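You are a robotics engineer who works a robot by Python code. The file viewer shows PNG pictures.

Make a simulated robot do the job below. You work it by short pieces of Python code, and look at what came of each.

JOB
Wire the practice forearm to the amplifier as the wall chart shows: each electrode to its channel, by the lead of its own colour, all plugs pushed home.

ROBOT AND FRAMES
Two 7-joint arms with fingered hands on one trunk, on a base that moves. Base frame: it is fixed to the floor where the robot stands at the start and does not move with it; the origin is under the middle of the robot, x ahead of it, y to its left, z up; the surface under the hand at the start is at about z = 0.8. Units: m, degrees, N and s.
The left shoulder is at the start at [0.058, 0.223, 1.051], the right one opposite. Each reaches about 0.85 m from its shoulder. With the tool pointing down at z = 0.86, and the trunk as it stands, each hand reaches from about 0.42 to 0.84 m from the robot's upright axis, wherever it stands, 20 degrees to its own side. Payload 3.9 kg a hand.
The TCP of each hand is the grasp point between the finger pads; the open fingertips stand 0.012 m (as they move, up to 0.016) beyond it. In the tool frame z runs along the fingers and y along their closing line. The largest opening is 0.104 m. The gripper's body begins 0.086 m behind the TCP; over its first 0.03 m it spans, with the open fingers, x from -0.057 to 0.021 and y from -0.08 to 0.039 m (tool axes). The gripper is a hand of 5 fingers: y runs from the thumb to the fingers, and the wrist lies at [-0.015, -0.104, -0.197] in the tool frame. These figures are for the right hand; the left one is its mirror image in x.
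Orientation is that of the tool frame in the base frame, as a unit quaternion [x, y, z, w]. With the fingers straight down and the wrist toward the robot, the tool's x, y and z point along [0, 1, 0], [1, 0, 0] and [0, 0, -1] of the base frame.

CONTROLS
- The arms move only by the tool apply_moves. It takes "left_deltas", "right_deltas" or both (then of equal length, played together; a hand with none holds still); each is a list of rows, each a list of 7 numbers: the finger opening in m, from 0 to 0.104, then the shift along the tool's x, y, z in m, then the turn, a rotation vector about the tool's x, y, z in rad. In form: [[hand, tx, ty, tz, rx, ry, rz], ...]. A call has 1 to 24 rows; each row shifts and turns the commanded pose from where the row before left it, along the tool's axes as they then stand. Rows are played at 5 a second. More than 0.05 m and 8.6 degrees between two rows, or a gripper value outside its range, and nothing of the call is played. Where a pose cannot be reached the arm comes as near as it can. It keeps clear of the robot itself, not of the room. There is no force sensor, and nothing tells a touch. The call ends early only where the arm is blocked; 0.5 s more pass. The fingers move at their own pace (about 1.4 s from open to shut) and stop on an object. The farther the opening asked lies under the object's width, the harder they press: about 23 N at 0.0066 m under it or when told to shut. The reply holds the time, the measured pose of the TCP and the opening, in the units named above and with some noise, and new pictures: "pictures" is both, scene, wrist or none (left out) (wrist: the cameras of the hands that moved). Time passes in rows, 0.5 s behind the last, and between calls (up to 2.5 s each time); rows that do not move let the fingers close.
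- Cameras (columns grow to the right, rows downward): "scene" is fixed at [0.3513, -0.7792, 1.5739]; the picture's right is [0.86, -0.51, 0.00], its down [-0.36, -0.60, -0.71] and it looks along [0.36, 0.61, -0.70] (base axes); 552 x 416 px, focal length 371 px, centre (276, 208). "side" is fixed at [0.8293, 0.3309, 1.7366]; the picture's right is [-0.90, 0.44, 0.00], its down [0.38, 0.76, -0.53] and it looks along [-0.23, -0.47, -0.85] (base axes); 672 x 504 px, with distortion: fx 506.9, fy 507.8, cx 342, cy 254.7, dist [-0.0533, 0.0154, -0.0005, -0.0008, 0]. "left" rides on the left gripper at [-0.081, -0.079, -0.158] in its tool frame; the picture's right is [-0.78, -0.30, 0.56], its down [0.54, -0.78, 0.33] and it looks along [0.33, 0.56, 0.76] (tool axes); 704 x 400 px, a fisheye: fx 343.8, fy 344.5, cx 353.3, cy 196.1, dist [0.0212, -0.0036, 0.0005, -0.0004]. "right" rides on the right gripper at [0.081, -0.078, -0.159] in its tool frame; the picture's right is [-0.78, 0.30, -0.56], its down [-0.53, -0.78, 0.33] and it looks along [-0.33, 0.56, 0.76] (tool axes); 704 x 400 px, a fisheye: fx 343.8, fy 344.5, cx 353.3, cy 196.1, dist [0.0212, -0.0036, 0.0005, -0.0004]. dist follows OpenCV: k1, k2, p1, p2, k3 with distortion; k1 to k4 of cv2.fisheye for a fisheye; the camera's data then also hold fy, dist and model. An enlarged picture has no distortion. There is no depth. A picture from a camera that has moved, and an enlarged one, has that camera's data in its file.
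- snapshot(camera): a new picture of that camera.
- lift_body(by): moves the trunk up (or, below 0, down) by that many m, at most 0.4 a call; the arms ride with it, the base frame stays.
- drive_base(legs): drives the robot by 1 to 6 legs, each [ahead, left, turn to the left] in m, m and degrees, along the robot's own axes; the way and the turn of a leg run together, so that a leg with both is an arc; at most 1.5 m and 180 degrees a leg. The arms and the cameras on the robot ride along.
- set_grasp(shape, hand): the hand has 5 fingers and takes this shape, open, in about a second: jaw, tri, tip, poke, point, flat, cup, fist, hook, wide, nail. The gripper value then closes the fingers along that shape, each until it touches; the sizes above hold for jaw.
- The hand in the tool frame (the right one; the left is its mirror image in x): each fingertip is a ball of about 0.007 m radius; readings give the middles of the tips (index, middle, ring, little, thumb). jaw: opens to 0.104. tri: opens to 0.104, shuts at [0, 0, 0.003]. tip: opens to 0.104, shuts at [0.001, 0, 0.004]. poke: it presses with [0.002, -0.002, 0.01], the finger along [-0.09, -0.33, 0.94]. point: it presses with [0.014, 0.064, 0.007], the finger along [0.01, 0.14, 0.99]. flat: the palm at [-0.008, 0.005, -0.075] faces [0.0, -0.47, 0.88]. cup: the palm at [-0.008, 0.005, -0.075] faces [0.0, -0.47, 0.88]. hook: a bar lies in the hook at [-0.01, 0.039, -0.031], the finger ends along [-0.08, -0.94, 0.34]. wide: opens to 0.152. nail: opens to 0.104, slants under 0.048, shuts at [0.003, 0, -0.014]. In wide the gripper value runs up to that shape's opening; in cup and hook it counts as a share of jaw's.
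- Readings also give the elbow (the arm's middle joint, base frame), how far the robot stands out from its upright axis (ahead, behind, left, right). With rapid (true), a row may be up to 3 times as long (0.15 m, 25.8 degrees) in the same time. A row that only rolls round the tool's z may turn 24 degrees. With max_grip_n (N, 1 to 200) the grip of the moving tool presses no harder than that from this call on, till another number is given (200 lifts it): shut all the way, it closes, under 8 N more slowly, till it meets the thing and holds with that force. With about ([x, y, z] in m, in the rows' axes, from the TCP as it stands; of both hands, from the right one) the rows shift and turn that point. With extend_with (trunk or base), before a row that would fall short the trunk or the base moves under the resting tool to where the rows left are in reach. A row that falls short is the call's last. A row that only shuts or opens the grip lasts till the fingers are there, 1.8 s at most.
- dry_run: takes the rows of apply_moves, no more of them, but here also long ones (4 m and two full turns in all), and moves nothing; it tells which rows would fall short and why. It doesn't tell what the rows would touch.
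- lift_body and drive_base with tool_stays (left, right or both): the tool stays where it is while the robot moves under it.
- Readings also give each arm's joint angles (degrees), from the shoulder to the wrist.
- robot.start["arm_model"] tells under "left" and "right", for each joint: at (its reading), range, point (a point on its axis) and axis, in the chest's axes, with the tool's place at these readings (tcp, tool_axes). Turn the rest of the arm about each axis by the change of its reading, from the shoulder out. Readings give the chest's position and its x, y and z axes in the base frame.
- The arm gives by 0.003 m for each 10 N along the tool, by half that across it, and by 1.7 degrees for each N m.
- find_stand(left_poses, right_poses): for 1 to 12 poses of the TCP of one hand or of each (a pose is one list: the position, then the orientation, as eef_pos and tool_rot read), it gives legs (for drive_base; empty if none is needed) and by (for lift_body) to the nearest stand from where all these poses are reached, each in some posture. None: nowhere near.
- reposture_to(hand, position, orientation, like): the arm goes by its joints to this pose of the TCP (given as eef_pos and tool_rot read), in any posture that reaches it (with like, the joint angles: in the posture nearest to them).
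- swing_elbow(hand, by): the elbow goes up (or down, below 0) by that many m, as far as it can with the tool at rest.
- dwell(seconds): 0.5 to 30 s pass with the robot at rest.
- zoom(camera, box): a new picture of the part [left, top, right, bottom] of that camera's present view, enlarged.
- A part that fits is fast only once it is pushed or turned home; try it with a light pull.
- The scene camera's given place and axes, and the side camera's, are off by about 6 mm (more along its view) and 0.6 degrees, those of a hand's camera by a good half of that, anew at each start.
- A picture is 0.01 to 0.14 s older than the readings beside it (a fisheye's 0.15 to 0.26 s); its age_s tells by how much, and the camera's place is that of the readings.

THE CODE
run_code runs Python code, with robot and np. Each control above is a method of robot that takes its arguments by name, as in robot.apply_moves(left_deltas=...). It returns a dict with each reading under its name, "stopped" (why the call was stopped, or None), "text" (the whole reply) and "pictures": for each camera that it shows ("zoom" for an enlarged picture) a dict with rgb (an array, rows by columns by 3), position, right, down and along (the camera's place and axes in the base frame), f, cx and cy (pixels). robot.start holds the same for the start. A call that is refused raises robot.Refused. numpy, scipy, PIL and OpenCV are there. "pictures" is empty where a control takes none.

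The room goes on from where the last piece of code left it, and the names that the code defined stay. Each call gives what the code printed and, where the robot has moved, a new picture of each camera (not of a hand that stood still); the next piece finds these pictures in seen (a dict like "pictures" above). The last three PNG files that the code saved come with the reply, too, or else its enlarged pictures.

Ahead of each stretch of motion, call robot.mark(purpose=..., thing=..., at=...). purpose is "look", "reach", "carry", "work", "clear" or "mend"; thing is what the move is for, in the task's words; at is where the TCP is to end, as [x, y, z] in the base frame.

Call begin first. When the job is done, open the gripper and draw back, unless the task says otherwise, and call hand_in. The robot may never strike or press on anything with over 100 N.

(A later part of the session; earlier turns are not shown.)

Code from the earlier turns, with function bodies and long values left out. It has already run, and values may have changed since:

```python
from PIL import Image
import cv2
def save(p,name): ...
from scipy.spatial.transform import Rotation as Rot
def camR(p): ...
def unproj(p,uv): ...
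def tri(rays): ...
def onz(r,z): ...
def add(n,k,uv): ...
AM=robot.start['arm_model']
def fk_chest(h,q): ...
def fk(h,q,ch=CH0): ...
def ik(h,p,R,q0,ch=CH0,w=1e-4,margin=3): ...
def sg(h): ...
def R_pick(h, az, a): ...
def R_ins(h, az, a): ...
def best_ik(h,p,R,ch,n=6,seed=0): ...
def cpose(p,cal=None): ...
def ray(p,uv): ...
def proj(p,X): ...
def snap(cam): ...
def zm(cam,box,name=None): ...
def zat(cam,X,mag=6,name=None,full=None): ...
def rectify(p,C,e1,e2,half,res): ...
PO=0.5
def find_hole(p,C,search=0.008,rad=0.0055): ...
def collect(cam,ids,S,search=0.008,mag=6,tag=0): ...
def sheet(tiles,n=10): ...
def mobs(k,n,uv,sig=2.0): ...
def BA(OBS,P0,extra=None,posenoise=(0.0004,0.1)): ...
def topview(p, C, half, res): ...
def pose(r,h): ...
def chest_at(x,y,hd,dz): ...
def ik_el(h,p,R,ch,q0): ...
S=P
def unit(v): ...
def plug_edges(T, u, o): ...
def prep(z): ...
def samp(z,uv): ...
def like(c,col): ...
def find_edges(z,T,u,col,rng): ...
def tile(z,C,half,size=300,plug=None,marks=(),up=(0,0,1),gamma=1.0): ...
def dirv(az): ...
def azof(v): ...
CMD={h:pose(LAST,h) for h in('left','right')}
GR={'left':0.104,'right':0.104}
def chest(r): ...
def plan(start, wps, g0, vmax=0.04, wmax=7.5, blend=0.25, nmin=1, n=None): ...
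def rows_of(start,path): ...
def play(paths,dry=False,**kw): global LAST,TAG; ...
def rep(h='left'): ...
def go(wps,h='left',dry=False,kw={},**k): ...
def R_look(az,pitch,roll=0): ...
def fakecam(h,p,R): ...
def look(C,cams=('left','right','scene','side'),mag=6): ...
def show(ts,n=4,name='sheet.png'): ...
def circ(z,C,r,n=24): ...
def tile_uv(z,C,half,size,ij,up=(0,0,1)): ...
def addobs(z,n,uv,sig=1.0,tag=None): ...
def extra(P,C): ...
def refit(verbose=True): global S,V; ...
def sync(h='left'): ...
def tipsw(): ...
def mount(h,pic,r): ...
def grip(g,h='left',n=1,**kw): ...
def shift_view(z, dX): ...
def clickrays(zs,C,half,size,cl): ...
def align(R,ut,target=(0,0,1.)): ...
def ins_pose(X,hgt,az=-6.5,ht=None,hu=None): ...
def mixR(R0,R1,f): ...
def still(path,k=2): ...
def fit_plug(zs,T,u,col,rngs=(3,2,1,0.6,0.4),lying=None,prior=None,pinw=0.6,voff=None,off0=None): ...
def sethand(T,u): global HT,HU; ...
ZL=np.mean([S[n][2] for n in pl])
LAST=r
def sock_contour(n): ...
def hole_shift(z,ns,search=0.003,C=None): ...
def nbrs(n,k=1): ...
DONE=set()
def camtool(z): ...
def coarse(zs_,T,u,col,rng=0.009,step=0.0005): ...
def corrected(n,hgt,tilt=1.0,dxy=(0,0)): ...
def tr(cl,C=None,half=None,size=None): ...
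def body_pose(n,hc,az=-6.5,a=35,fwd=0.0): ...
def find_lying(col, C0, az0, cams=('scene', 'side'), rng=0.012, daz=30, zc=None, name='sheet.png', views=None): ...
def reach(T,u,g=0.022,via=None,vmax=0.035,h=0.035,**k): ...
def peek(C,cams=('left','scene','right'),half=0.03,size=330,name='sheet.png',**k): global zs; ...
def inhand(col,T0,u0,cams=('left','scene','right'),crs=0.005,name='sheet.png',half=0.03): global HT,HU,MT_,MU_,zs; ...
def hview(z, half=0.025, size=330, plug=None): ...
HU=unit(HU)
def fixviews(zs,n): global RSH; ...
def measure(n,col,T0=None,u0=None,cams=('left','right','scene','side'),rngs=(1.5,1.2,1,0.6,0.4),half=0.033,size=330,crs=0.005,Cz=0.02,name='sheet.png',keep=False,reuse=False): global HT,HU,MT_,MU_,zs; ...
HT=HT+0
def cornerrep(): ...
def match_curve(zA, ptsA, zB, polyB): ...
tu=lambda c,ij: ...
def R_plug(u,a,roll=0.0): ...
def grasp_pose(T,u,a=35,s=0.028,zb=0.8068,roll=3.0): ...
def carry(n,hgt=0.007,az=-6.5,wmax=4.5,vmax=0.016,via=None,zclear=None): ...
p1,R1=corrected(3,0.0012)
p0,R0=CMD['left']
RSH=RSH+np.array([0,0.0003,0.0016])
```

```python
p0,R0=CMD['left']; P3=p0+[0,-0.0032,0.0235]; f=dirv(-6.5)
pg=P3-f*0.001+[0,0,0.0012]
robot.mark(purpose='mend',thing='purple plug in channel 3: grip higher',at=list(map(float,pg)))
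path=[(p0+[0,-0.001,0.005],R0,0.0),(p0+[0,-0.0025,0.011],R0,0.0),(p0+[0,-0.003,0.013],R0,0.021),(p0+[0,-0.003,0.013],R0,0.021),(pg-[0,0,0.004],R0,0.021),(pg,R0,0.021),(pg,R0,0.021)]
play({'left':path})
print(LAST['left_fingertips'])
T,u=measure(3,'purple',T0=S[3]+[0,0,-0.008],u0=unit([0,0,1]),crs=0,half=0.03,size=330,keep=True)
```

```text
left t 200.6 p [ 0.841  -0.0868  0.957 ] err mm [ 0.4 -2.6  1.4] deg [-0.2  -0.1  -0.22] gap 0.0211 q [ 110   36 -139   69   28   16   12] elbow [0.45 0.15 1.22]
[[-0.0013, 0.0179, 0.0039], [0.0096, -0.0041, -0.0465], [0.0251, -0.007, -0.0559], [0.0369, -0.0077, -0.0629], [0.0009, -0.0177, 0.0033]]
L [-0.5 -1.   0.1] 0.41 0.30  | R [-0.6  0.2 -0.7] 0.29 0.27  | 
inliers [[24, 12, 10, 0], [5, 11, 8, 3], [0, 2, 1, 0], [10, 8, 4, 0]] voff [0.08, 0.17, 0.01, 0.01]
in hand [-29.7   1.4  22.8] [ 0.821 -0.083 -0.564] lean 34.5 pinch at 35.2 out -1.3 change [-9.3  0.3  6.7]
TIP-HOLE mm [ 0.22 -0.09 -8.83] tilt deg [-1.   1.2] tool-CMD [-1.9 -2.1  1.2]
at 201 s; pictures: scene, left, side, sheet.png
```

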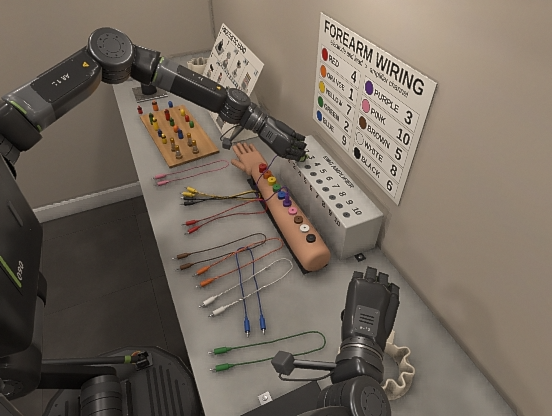

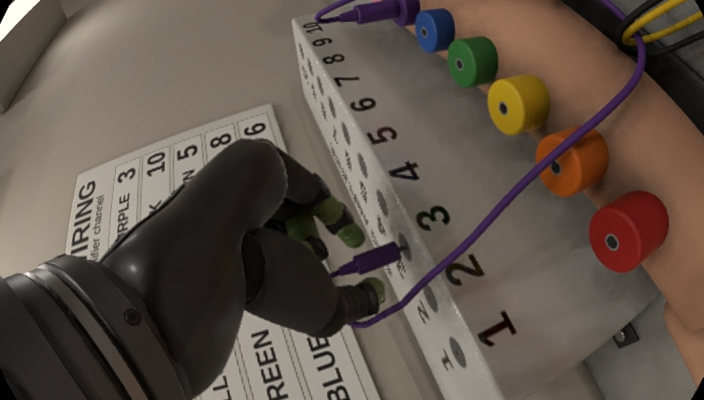

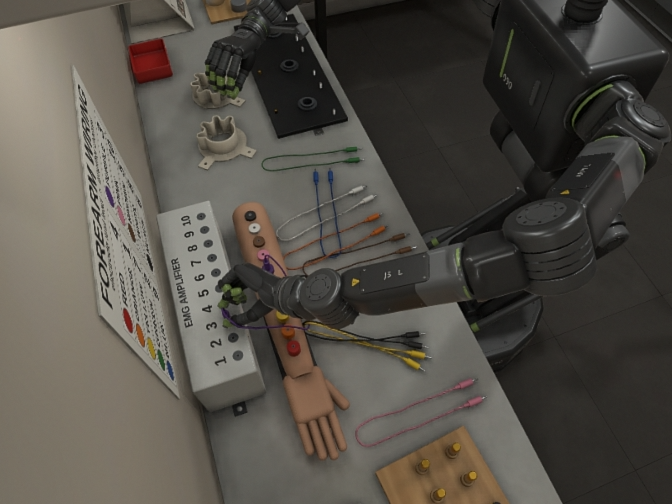

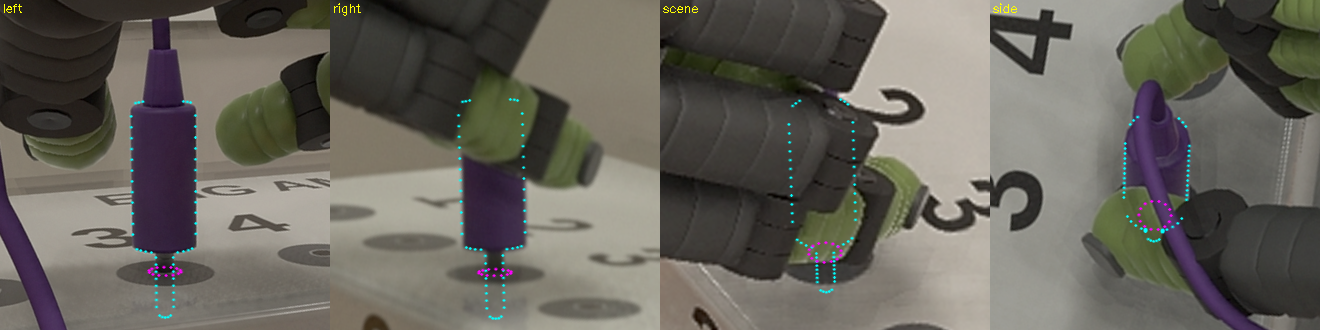

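```python
p0,R0=CMD['left']; pg=p0+[0,0.001,-0.002]
robot.mark(purpose='work',thing='purple plug: push home in channel 3',at=list(map(float,pg-[0,0,0.006])))
play({'left':[(pg,R0,0.021),(pg,R0,0.0)]},max_grip_n=22)
print(LAST['left_fingertips'][0],LAST['left_fingertips'][4])
play({'left':[(pg+[0,y,-d],R0,0.0) for y,d in ((0.001,0.002),(0.002,0.0045),(0.003,0.007),(0.004,0.0095),(0.0045,0.0115),(0.0045,0.0115))]})
print(LAST['left_fingertips'][0],LAST['left_fingertips'][4])
T,u=measure(3,'purple',T0=S[3]+[0,0,-0.012],u0=unit([0,0,1]),crs=0,half=0.03,size=330,rngs=(3,2,1,0.6,0.4))
```

```text
left t 202.8 p [ 0.839  -0.0865  0.954 ] err mm [-1.6 -3.3  0.4] deg [-0.3  -0.15 -0.28] gap 0.0023 q [ 109   36 -138   69   28   16   12] elbow [0.45 0.15 1.22]
[-0.0006, 0.0095, 0.0055] [0.0003, -0.0104, 0.0026]
left t 204.1 p [ 0.8402 -0.0839  0.9489] err mm [-0.4 -5.2  6.8] deg [-0.46 -0.39 -0.5 ] gap 0.0022 q [ 108   36 -137   68   28   16   10] elbow [0.45 0.15 1.22]
[-0.0018, 0.0115, 0.0055] [-0.0003, -0.0094, 0.0018]
L [-0.8 -0.8 -1.5] 0.40 0.31  | R [-0.2 -0.1 -0.8] 0.30 0.29  | 
inliers [[12, 2, 8, 0], [4, 0, 0, 4], [3, 1, 0, 0], [6, 1, 1, 0]] voff [0.04, 0.08, 0.05, 0.03]
in hand [-26.6   3.9  21.1] [ 0.816 -0.086 -0.571] lean 35.0 pinch at 31.9 out -1.3 change [-6.2  2.7  5. ]
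TIP-HOLE mm [  0.35  -0.32 -12.85] tilt deg [-1.7  1.8] tool-CMD [-1.9 -4.9  7.3]
at 204 s; pictures: scene, left, side, sheet.png
```

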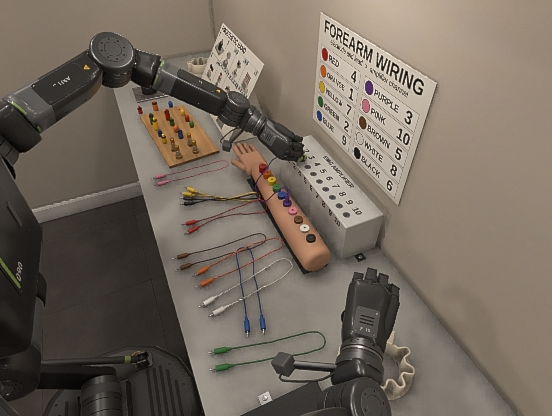

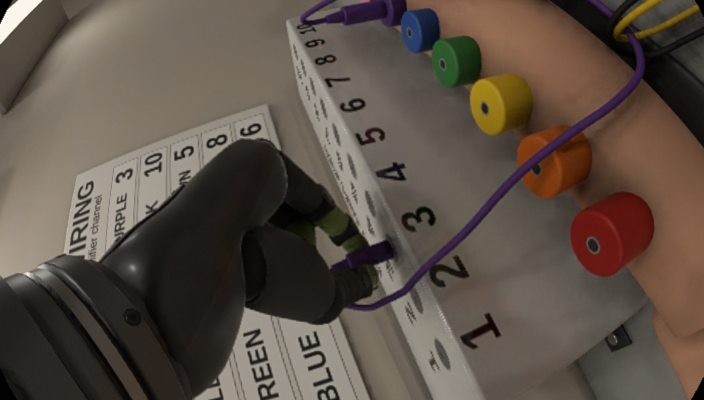

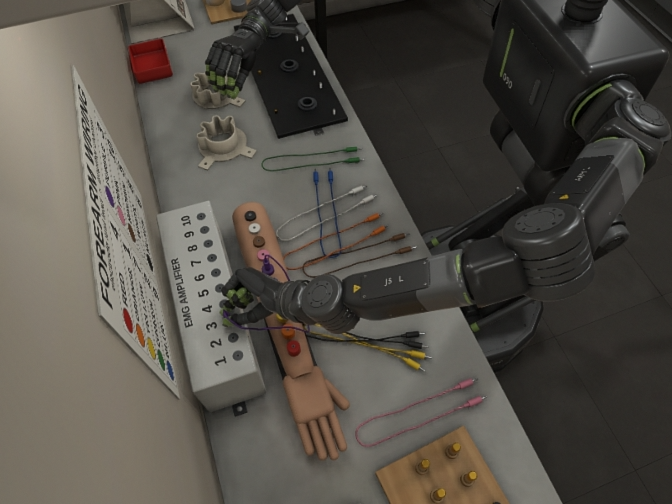

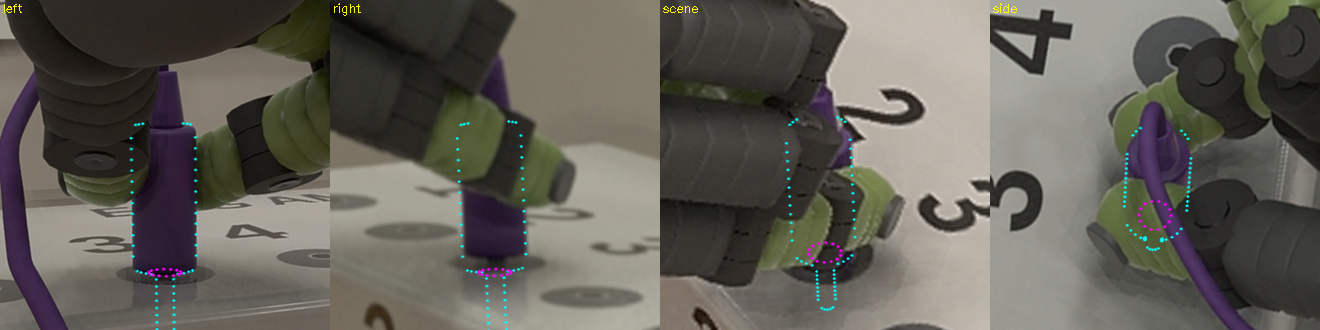

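```python
p0,R0=CMD['left']
play({'left':[(p0+[0,y,-d],R0,0.0) for y,d in ((0.0003,0.002),(0.0006,0.0038),(0.0006,0.0038))]})
print(LAST['left_fingertips'][0],LAST['left_fingertips'][4])
peek(S[3]+[0,0,0.004],cams=('left','right','scene'),half=0.014,size=420)
```

```text
left t 204.8 p [ 0.8409 -0.0843  0.9475] err mm [ 0.3 -6.2  9.2] deg [-0.59 -0.64 -0.3 ] gap 0.0019 q [ 107   36 -136   68   28   16   10] elbow [0.45 0.15 1.21]
[-0.0018, 0.0115, 0.0055] [0.0011, -0.0098, 0.0028]
at 205 s; pictures: scene, side, sheet.png
```

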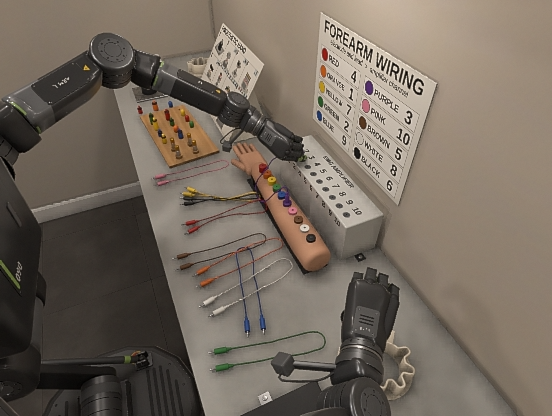

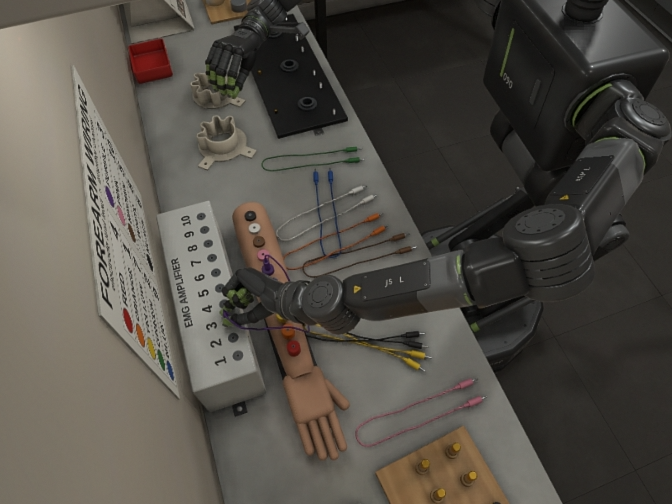

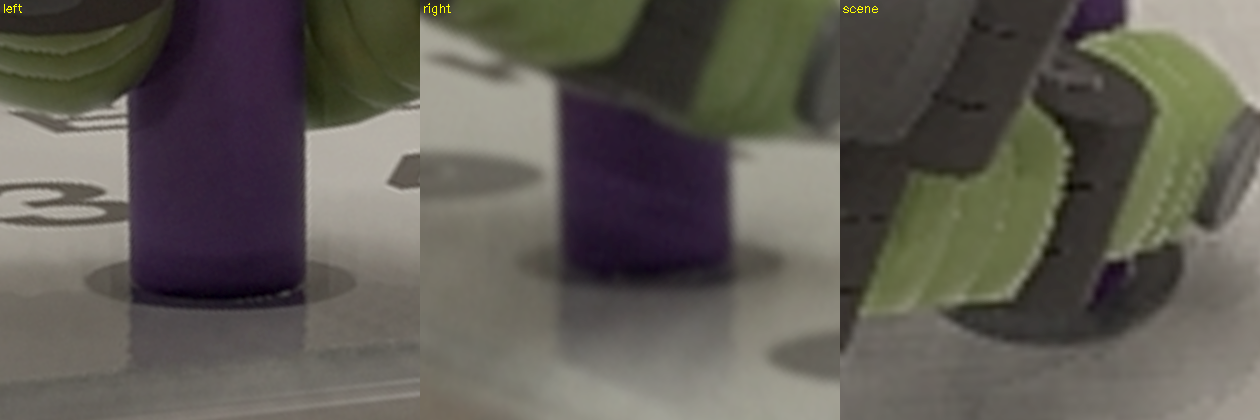

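```python
p0,R0=CMD['left']
robot.mark(purpose='work',thing='purple plug in channel 3: light pull',at=list(map(float,p0+[0,-0.005,0.011])))
play({'left':[(p0+[0,y,d],R0,0.0) for y,d in ((-0.002,0.004),(-0.004,0.008),(-0.005,0.0112),(-0.005,0.0112))]})
print(LAST['left_fingertips'][0],LAST['left_fingertips'][4])
peek(S[3]+[0,0,0.004],cams=('left','right','scene'),half=0.014,size=420)
```

```text
left t 205.8 p [ 0.8399 -0.0849  0.9496] err mm [-0.7 -1.8  0.1] deg [-0.3  -0.09 -0.27] gap 0.002 q [ 108   36 -138   69   27   16   12] elbow [0.45 0.15 1.22]
[-0.0018, 0.0115, 0.0055] [0.0001, -0.0098, 0.0027]
at 206 s; pictures: scene, side, sheet.png
```

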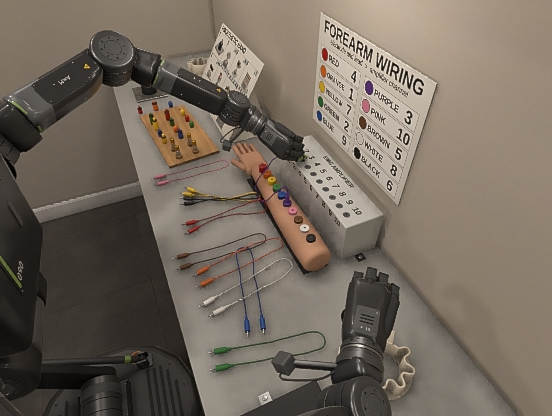

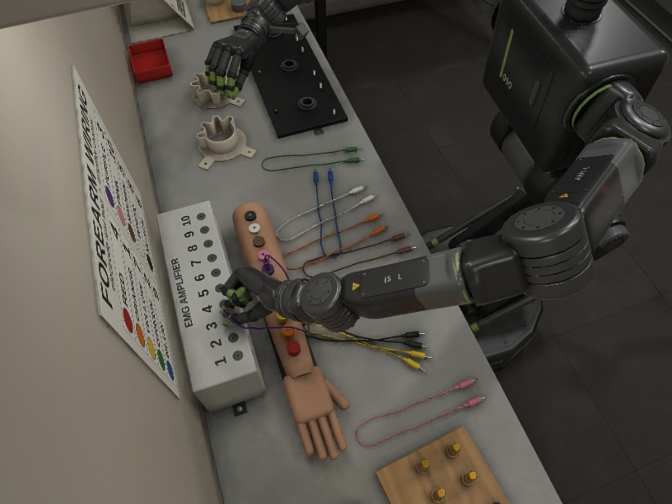

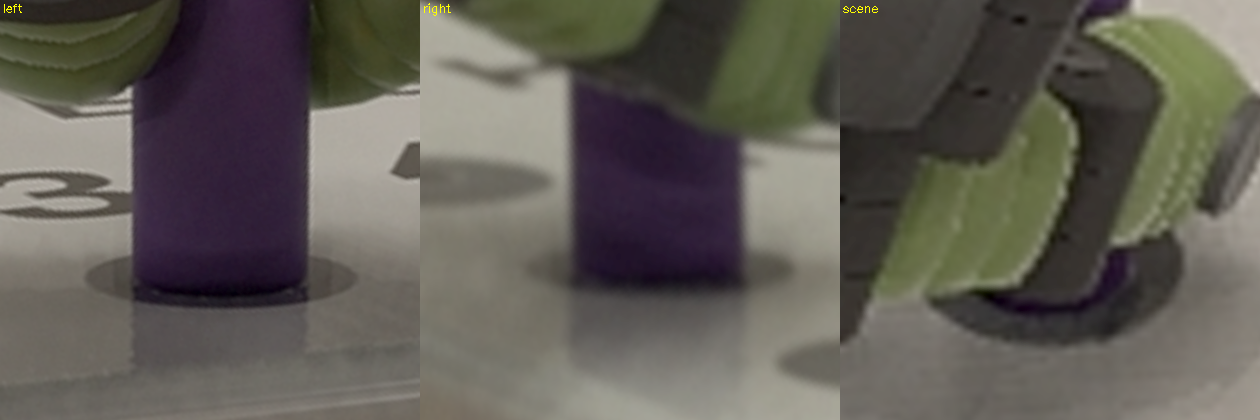

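```python
a=zm('side',[290,285,450,405]); b=zm('scene',[160,160,290,258])
print(a['rgb'].shape,b['rgb'].shape)
Image.fromarray(np.hstack([cv2.resize(a['rgb'],(800,600),interpolation=cv2.INTER_CUBIC),cv2.resize(b['rgb'],(796,600),interpolation=cv2.INTER_CUBIC)])).save('sheet.png')
```

```text
(506, 672, 3) (416, 552, 3)
at 206 s; pictures: sheet.png
```

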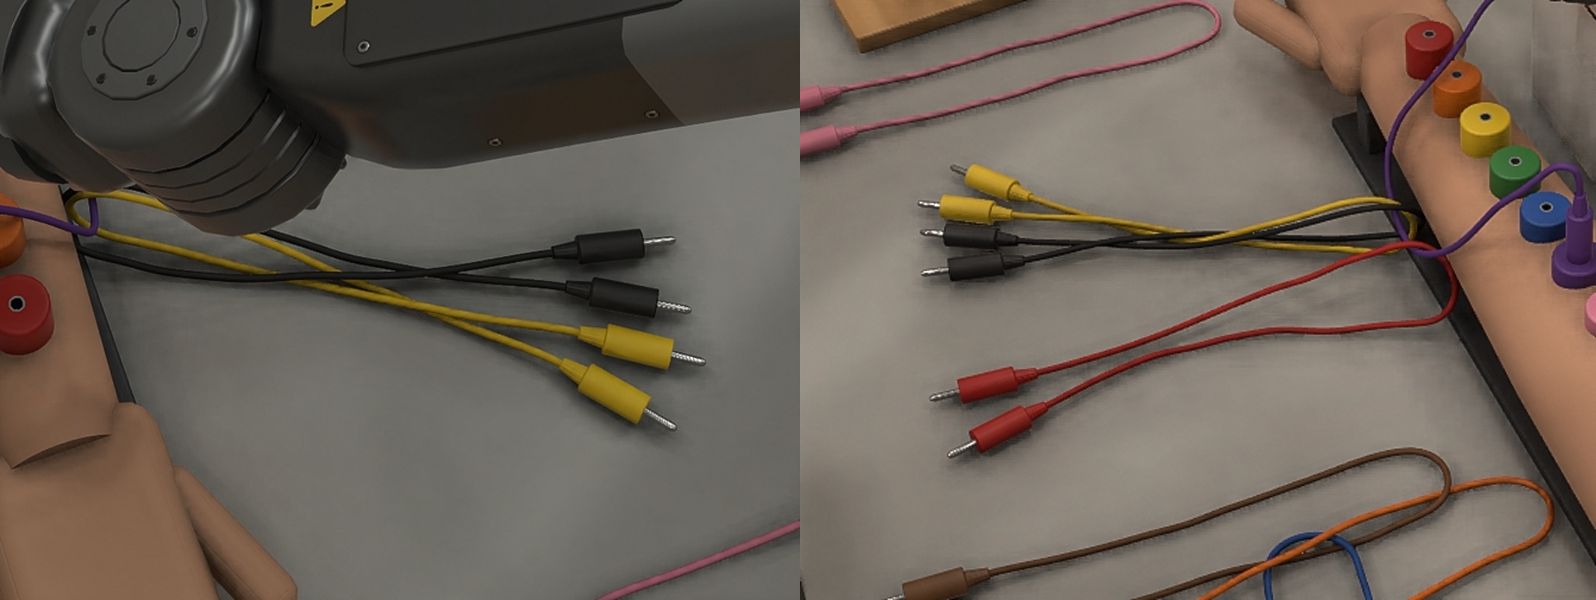

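```python
def clk(z,x,y,W,H,x0=0): 
    h,w=z['rgb'].shape[:2]; return onz(ray(z,np.array([(x-x0+0.5)*w/W-0.5,(y+0.5)*h/H-0.5])),ZL)
G={}
for nm,z,W,x0,tip,rear in [('blackR',a,800,0,(676,240),(579,247)),('blackL',a,800,0,(690,310),(592,293)),('yellowR',a,800,0,(705,362),(606,341)),('yellowL',a,800,0,(675,428),(588,380)),('redL',b,796,800,(930,399),(1014,380)),('redR',b,796,800,(949,455),(1028,417))]:
    t=clk(z,*tip,W,600,x0); r=clk(z,*rear,W,600,x0); u=unit(r-t); G[nm]=(t,u); print(nm,t.round(4),'az %.0f'%azof(-u),'len %.1f'%(np.linalg.norm(r-t)*1000))
PL={}
ts=[]
for nm,(t,u) in G.items():
    col=nm[:-1]; cams=('scene',) if col=='red' else ('scene','side')
    T,uu=find_lying(col,t+u*0.027,azof(-u),cams=cams,rng=0.004,daz=8,name='tmp.png'); PL[nm]=(T,uu); ts.append(np.array(Image.open('tmp.png'))[:,-330:])
import os; os.remove('tmp.png'); show(ts,3)
```

```text
blackR [0.5022 0.0504 0.8055] az 158 len 38.9
blackL [0.5128 0.0781 0.8055] az 143 len 38.5
yellowR [0.5188 0.099  0.8055] az 141 len 38.7
yellowL [0.5431 0.1165 0.8055] az 123 len 37.2
redL [ 0.4774 -0.0307  0.8055] az 167 len 38.6
redR [ 0.4727 -0.0677  0.8055] az 185 len 39.4
lying black tip [0.5024 0.0503 0.8054] az 160.0 score 1.09 [[16, 12, 8, 3], [24, 3, 10, 4]] [0.1, 0.1]
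lying black tip [0.5125 0.0788 0.8055] az 141.8 score 1.21 [[15, 2, 12, 5], [23, 4, 11, 4]] [0.1, 0.1]
lying yellow tip [0.5188 0.0997 0.8054] az 139.0 score 2.00 [[23, 4, 10, 5], [24, 1, 14, 4]] [0.1, 0.1]
lying yellow tip [0.543  0.1174 0.8054] az 121.0 score 2.03 [[23, 15, 10, 5], [24, 9, 12, 4]] [0.1, 0.1]
lying red tip [ 0.4771 -0.0309  0.8055] az 168.3 score 0.87 [[12, 7, 10, 1]] [0.0]
lying red tip [ 0.4723 -0.0689  0.8055] az 187.4 score 0.87 [[12, 9, 5, 4]] [0.0]
at 206 s; pictures: sheet.png
```

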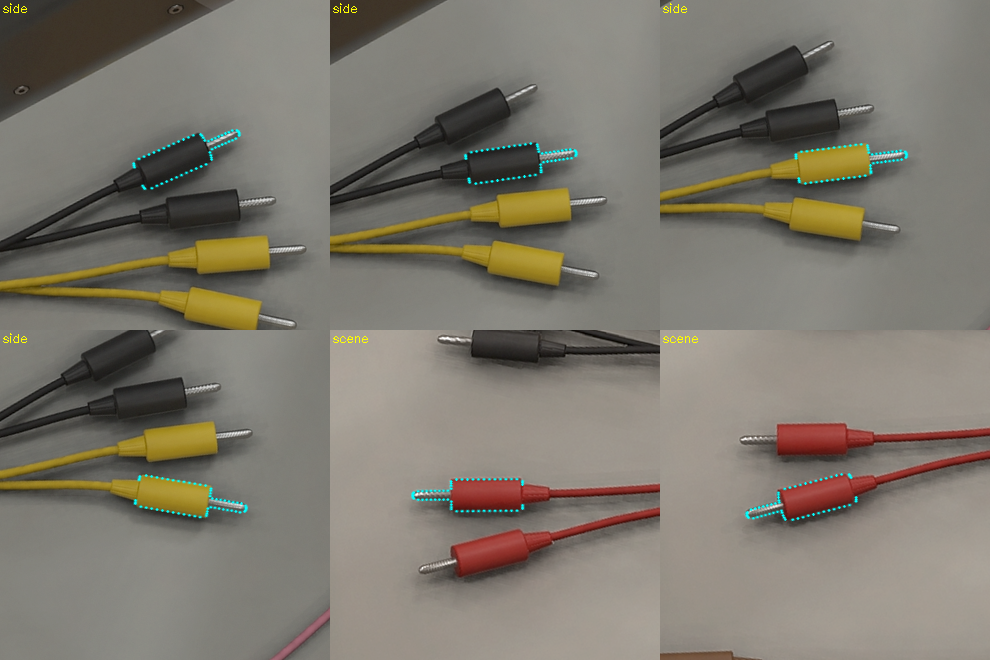

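```python
def top(z,C,half=0.12,size=600,zz=0.8015,marks=(),gamma=0.85):
    res=2*half/(size-1); C=np.array([C[0],C[1],zz]); im=np.ascontiguousarray(topview(z,C,half,res)[:size,:size]); im=(255*(im/255.)**gamma).astype(np.uint8)
    px=lambda X:(int(round((C[1]-X[1]+half)/res)),int(round((C[0]-X[0]+half)/res)))
    st=0.05 if half>0.07 else 0.02
    for x in np.arange(np.ceil((C[0]-half)/st)*st,C[0]+half,st):
        q=px((x,C[1]+half)); cv2.line(im,q,(q[0]+8,q[1]),(255,255,0),1); cv2.putText(im,'%.2f'%x,(9,q[1]+4),0,0.35,(255,255,0),1)
        for y in np.arange(np.ceil((C[1]-half)/st)*st,C[1]+half,st): cv2.drawMarker(im,px((x,y)),(255,255,0),cv2.MARKER_CROSS,5,1)
    for y in np.arange(np.ceil((C[1]-half)/st)*st,C[1]+half,st):
        q=px((C[0]-half,y)); cv2.putText(im,'%.2f'%y,(q[0]-16,size-5),0,0.35,(255,255,0),1)
    for m in marks:
        for X in np.asarray(m).reshape(-1,np.asarray(m).shape[-1]): cv2.circle(im,px(X),2,(0,255,255),-1)
    return im
def cable_line(z,col,X,az,L=0.02,w=0.008,zz=0.8015):
    X=np.array([X[0],X[1],zz]); d=dirv(az); n=dirv(az+90); Lk=like(prep(z),col).astype(np.float32)
    s=np.linspace(-L,L,21); t=np.arange(-w,w+1e-9,0.0001); best=(-9,)
    for da in np.arange(-16,16.1,1):
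        dd=dirv(az+da)
        def at(o):
            P=X+(t[:,None,None]+o)*n+s[None,:,None]*dd; q=(proj(z,P)-PO).astype(np.float32); return cv2.remap(Lk,q[...,0],q[...,1],cv2.INTER_LINEAR).mean(1)
        sc=(at(-0.0008)+at(0)+at(0.0008))/3-(at(-0.003)+at(0.003))/2; k=sc.argmax()
        if sc[k]>best[0]: best=(sc[k],X+t[k]*n,az+da)
    print('cable',col,z['cam'],best[1].round(4),'az %.0f score %.2f'%(best[2],best[0])); return best[1],best[2]
zc=zat('scene',np.array([0.56,-0.11,0.80]),4)
Image.fromarray(top(zc,(0.56,-0.11),0.15,800)).save('sheet.png')
```

```text
at 206 s; pictures: sheet.png
```

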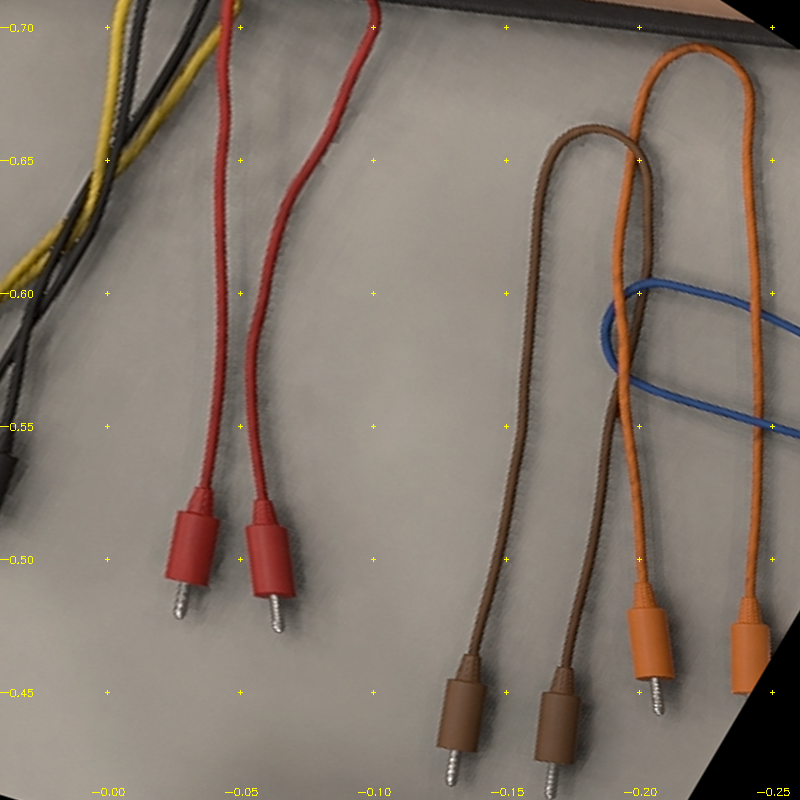

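```python
SUP=cable_line(zc,'brown',(0.52,-0.152),-10)
def leave(g=0.021,pull=0.002,az=-6.5,back=0.035,up=0.018):
    # light pull, let go; returns the rows and the first way point back from the plug
    p0,R0=CMD['left']; rows=[]
    if pull: rows=[(p0+[0,0,pull],R0,0.0),(p0+[0,0,pull],R0,0.0)]
    rows+=[(p0,R0,g),(p0,R0,g)]
    return rows,(p0-dirv(az)*back+[0,0,up],R0,g)
def reach2(T,u,g=0.018,via=None,vmax=0.04,h=0.03,side=0.0,pre=None,dry=False,**k):
    pg,Rg=grasp_pose(T,u,**k); pg=pg+Rg[:,1]*side
    wps=(via or [])+[(pg+[0,0,h+0.014],Rg,g),(pg+[0,0,0.014],Rg,g)]
    path=plan(CMD['left'],wps,GR['left'],vmax=vmax,wmax=7.3,blend=0.5)+[(pg+[0,0,dz],Rg,g) for dz in (0.007,0.0025,0,0)]
    if dry: return path
    r=play({'left':path}); tw=tipsw(); print(len(path),r['left_fingertips'][0],r['left_fingertips'][4],'tips z',tw[:,2].round(4),'mid - plug',((tw.mean(0)-(T+u*k.get('s',0.028)))*1000).round(1))
    return pg,Rg
rows,w0=leave()
play({'left':rows})
DONE.add(3)
T,u=PL['redR']; pg,Rg=grasp_pose(T,u,a=32,s=0.030)
robot.mark(purpose='reach',thing='red lead, first plug',at=list(map(float,pg)))
R0=CMD['left'][1]
via=[w0,(np.array([0.70,-0.07,0.985]),mixR(R0,Rg,0.35),0.018),(np.array([0.56,-0.06,0.90]),mixR(R0,Rg,0.85),0.018)]
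reach2(T,u,via=via,a=32,s=0.030,side=0.001)
peek(T+u*0.028,cams=('left','scene','side'),half=0.035,size=400)
```

```text
cable brown scene [ 0.5202 -0.1506  0.8015] az -11 score 0.63
left t 207.0 p [ 0.839  -0.0845  0.9505] err mm [-1.6 -1.4  1. ] deg [-0.09 -0.01 -0.16] gap 0.0237 q [ 109   36 -138   69   27   16   12] elbow [0.45 0.15 1.22]
left t 211.2 p [ 0.5062 -0.0676  0.8113] err mm [ 1.3 -0.8  1.5] deg [-0.38 -0.16 -0.39] gap 0.0199 q [  94   49 -127   86  -30   55  121] elbow [0.42 0.21 1.15]
20 [-0.0011, 0.0147, 0.0038] [-0.0009, -0.0174, 0.0026] tips z [0.808  0.8104] mid - plug [ 1.4 -1.5  3.7]
at 211 s; pictures: scene, left, side, sheet.png
```

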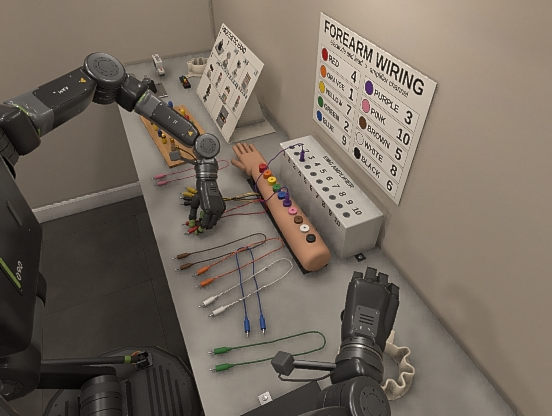

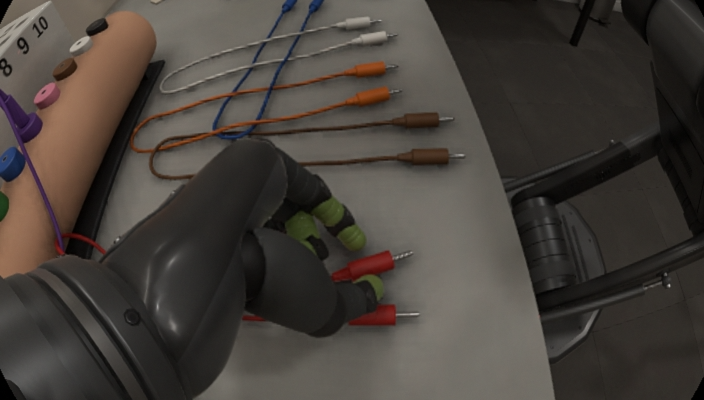

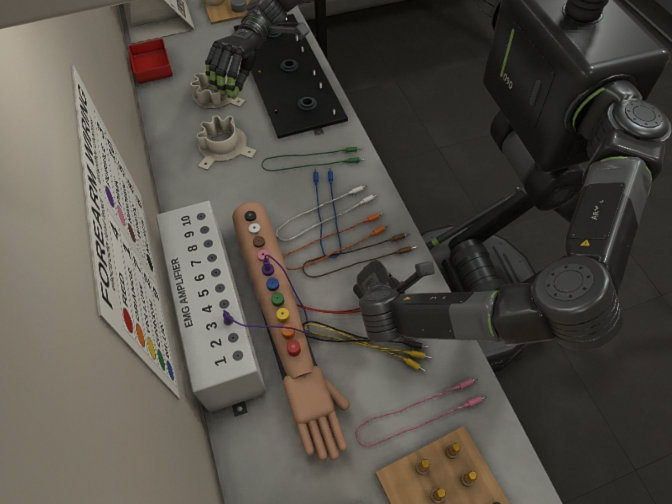

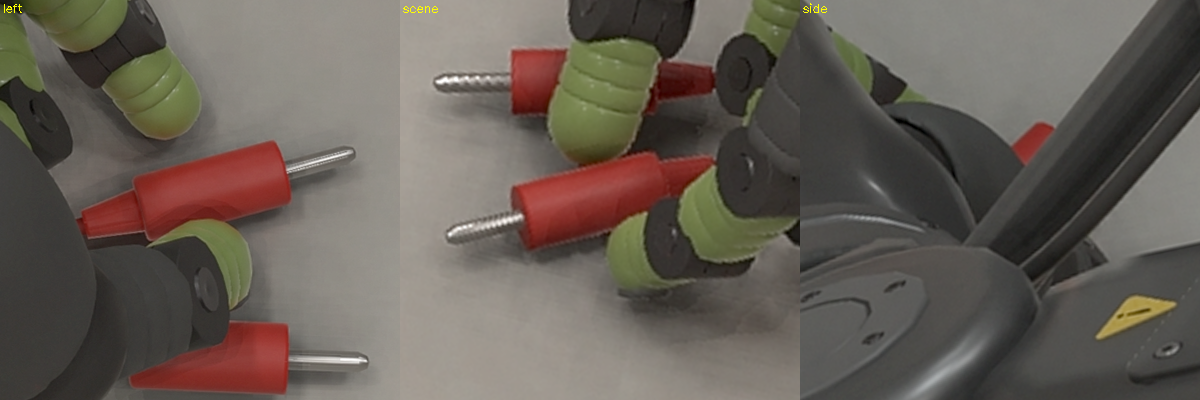

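```python
p0,R0=CMD['left']
play({'left':[(p0-[0,0,0.0008],R0,0.012),(p0-[0,0,0.0008],R0,0.0),(p0-[0,0,0.0008],R0,0.0)]},max_grip_n=4)
print(LAST['left_fingertips'][0],LAST['left_fingertips'][4],tipsw().round(4))
T,u=inhand('red',*PL['redR'],cams=('left','scene'),crs=0.003)
```

```text
left t 212.6 p [ 0.5052 -0.0691  0.8114] err mm [ 0.3 -2.3  2.4] deg [-0.38 -0.16 -0.39] gap 0.0148 q [  94   49 -127   86  -30   55  121] elbow [0.43 0.21 1.15]
[-0.0018, 0.0106, 0.0033] [0.0009, -0.0113, 0.0016] [[ 0.5032 -0.0799  0.8091]
 [ 0.5037 -0.0578  0.8101]]
[[16, 6, 10, 3], [12, 11, 3, 1]] voff [0.5, 0.0]
in hand [-24.2   0.8  24.4] [ 0.842 -0.004 -0.539] lean 32.6 pinch at 31.8 off [3.1 1.  4.8] tips apart 22.1
at 213 s; pictures: scene, left, side, sheet.png
```

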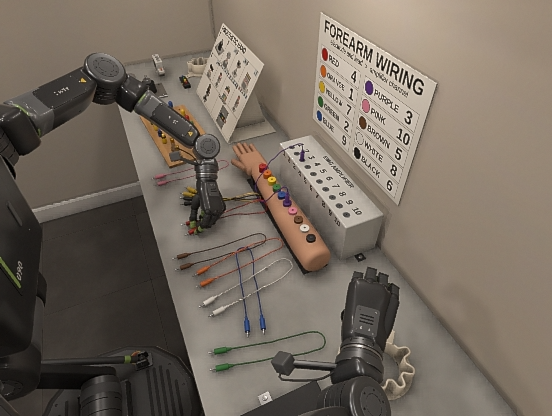

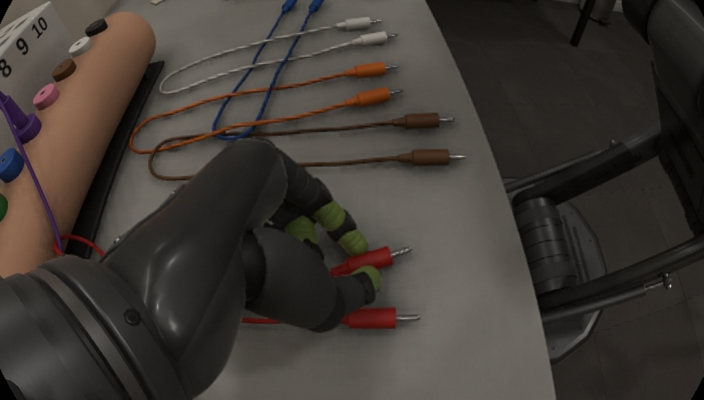

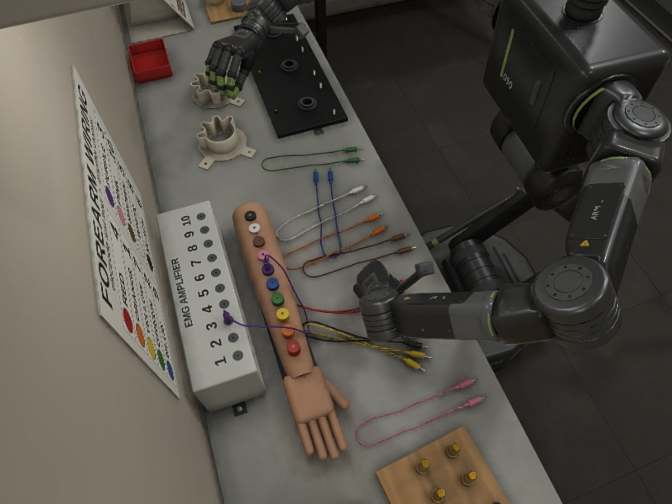

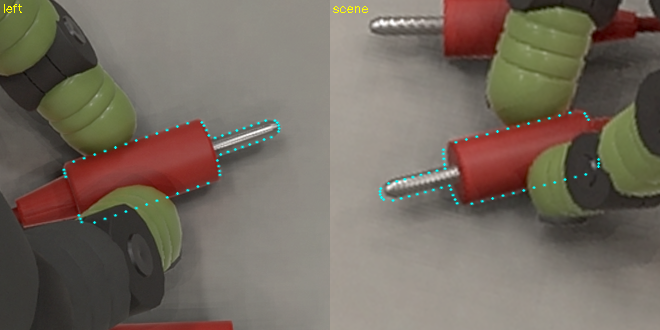

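```python
print(AM['left']['range'])
def to_support(T,u,X,az,sp,lift=0.007,bias=(0.001,-0.001),wmax=4.0,vmax=0.022,dry=False):
    # swing the held plug so that its point sp lies over X, with the pin towards az
    p0,R0=CMD['left']; pm,_=pose(LAST,'left'); D=Rot.from_rotvec([0,0,np.radians((az-azof(-u)+180)%360-180)]).as_matrix()
    p1=np.asarray(X)+D@(pm-(T+u*sp))-[bias[0],bias[1],0]; p1[2]=p0[2]; R1=D@R0
    up=np.array([0,0,lift+0.002])
    path=[(p0+up*0.5,R0,0.0)]+plan((p0+up*0.5,R0),[(p0+(p1-p0)*0.15+up,mixR(R0,R1,0.15)),(p1+up,R1)],0.0,vmax=vmax,wmax=wmax)
    if dry: return play({'left':path},dry=True)
    play({'left':still(path,1)}); return p1,R1
r=to_support(T,u,SUP[0],208,0.0335,dry=True)
```

```text
[[-66.0, 170.0], [-23.0, 147.0], [-147.0, 147.0], [2.0, 144.0], [-164.0, 164.0], [-115.0, 115.0], [-172.0, 172.0]]
every row is in reach
left fingertips at the last pose, as now bent (base frame): [[0.523, -0.163, 0.816], [0.551, -0.134, 0.861], [0.566, -0.123, 0.858], [0.577, -0.116, 0.857], [0.514, -0.143, 0.817]]
at 213 s; pictures: scene, side
```

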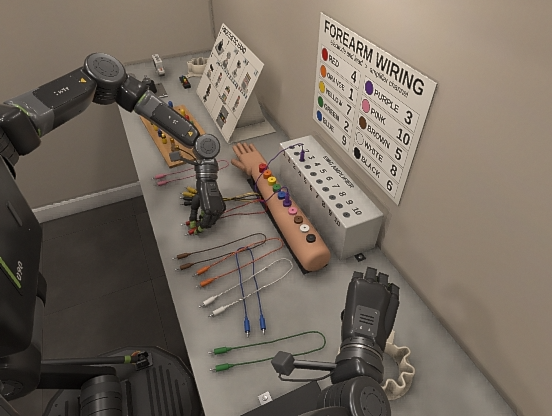

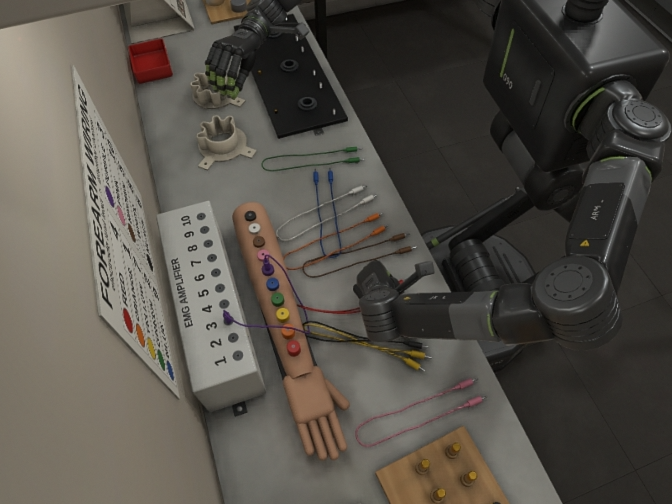

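```python
robot.mark(purpose='carry',thing='red plug onto a cable, to seat the pinch',at=[0.522,-0.152,0.81])
PS,RS=to_support(T,u,SUP[0],208,0.0335)
p,R=pose(LAST,'left')
T,u=inhand('red',p+R@HT,R@HU,cams=('left','scene'),crs=0.003)
def cross(T,u,sup):
    d=dirv(sup[1]); A=np.array([u[:2],-d[:2]]).T; s=np.linalg.solve(A,(sup[0]-T)[:2]); print('crossing at s=%.1f, height there %.1f, pitch %.1f'%(s[0]*1000,(T[2]+u[2]*s[0]-0.8)*1000,np.degrees(np.arcsin(u[2])))); return s[0]
cross(T,u,SUP)
```

```text
left t 214.7 p [ 0.5187 -0.1507  0.8182] err mm [-1.7  0.4  0.2] deg [-0.18 -0.18 -0.18] gap 0.011 q [  97   45 -129   96  -29   30  141] elbow [0.44 0.19 1.16]
[[15, 3, 11, 3], [13, 9, 3, 0]] voff [0.6, 0.0]
in hand [-23.9  -1.5  24.6] [ 0.848  0.052 -0.528] lean 31.9 pinch at 31.6 off [3.3 0.2 5.3] tips apart 23.3
crossing at s=33.6, height there 9.7, pitch -0.0
at 215 s; pictures: scene, left, side, sheet.png
```

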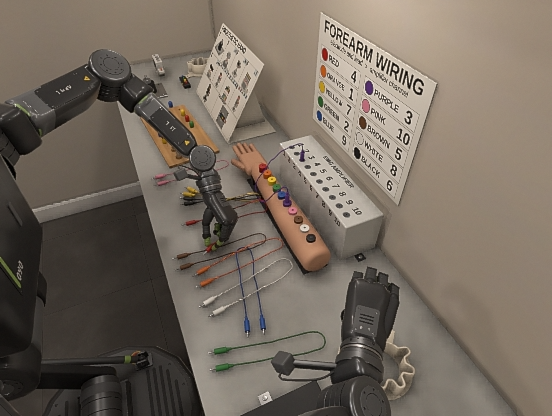

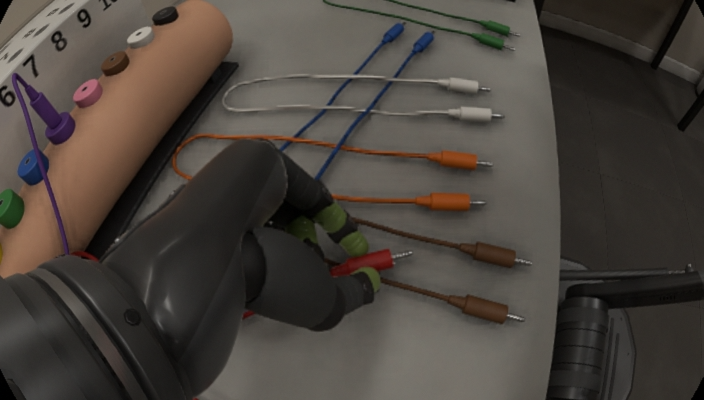

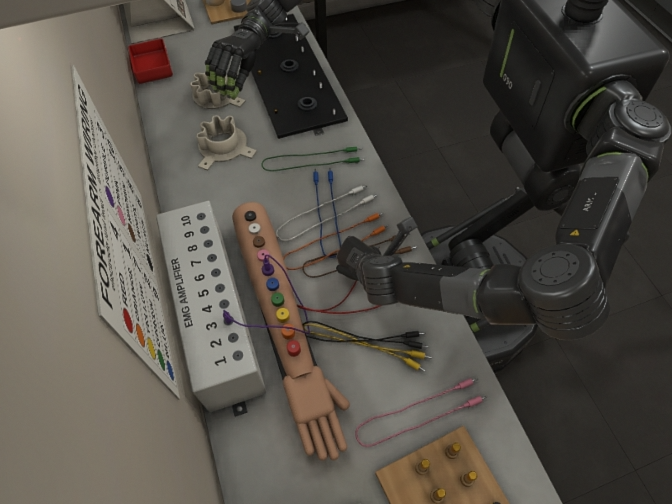

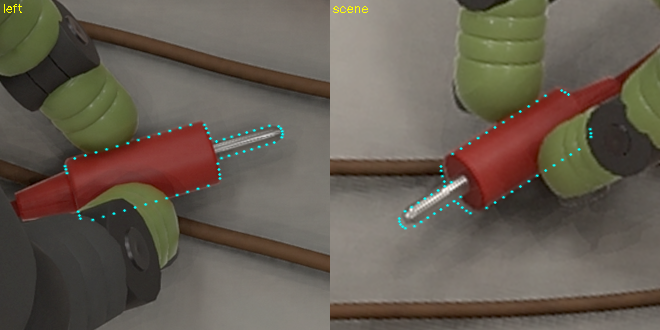

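```python
robot.mark(purpose='work',thing='red plug: seat the pinch round its middle',at=list(map(float,PS)))
play({'left':[(PS+[0,0,dz],RS,0.0) for dz in (0.0065,0.004,0.002,0.0,-0.001,-0.001)]},max_grip_n=1.5)
print(LAST['left_fingertips'][0],LAST['left_fingertips'][4],tipsw().round(4))
T,u=inhand('red',T-[0,0,0.003],unit(u+[0,0,0.08]),cams=('left','scene'),crs=0.003); cross(T,u,SUP)
```

```text
left t 216.2 p [ 0.5216 -0.1516  0.8117] err mm [ 1.2 -0.5  3.7] deg [-0.31 -0.1  -0.15] gap 0.0104 q [  96   44 -128   94  -28   30  140] elbow [0.44 0.19 1.16]
[-0.0019, 0.01, 0.0041] [0.0001, -0.0129, 0.0028] [[ 0.5229 -0.1621  0.8088]
 [ 0.5143 -0.1408  0.8099]]
[[16, 8, 10, 2], [17, 3, 4, 3]] voff [0.5, 0.0]
in hand [-25.4  -2.3  23.5] [ 0.816  0.027 -0.577] lean 35.2 pinch at 31.6 off [ 1.3 -0.1  1.8] tips apart 23.0
crossing at s=34.0, height there 7.0, pitch 3.2
at 217 s; pictures: scene, left, side, sheet.png
```

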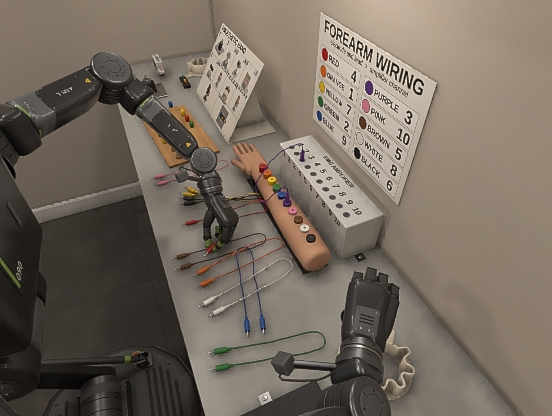

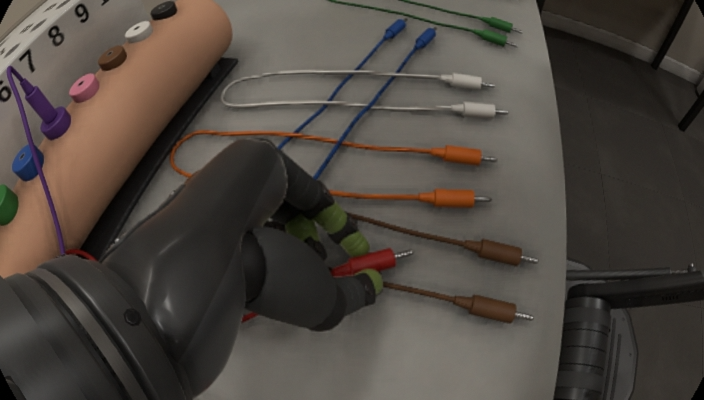

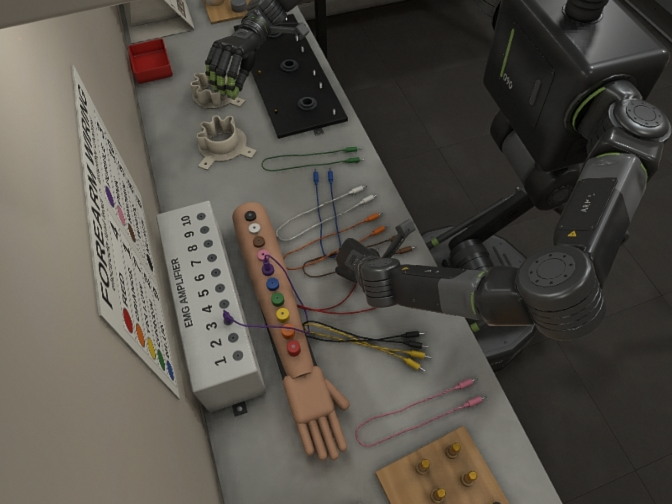

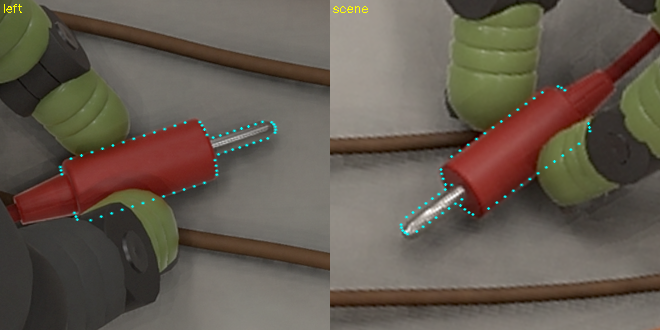

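```python
robot.mark(purpose='carry',thing='red plug to the red electrode',at=list(map(float,ins_pose(S['red'],0.007)[0])))
p0,R0=CMD['left']
play({'left':[(p0+[0,0,0.001],R0,0.0),(p0+[0,0,0.001],R0,0.0),(p0+[0,0,0.008],R0,0.0),(p0+[0,0,0.016],R0,0.0)]},max_grip_n=9)
p,R=pose(LAST,'left')
T,u=inhand('red',p+R@HT,R@HU,cams=('left','scene'),crs=0.003)
```

```text
left t 218.2 p [ 0.5208 -0.1504  0.8259] err mm [0.4 0.7 1.9] deg [-0.18 -0.07 -0.08] gap 0.0076 q [  98   45 -130   96  -29   31  141] elbow [0.43 0.19 1.17]
[[17, 11, 9, 5], [14, 8, 3, 0]] voff [0.5, 0.0]
in hand [-24.2  -0.8  25.5] [ 0.803  0.022 -0.595] lean 36.5 pinch at 31.7 off [2.4 0.2 3.3] tips apart 22.2
at 218 s; pictures: scene, left, side, sheet.png
```

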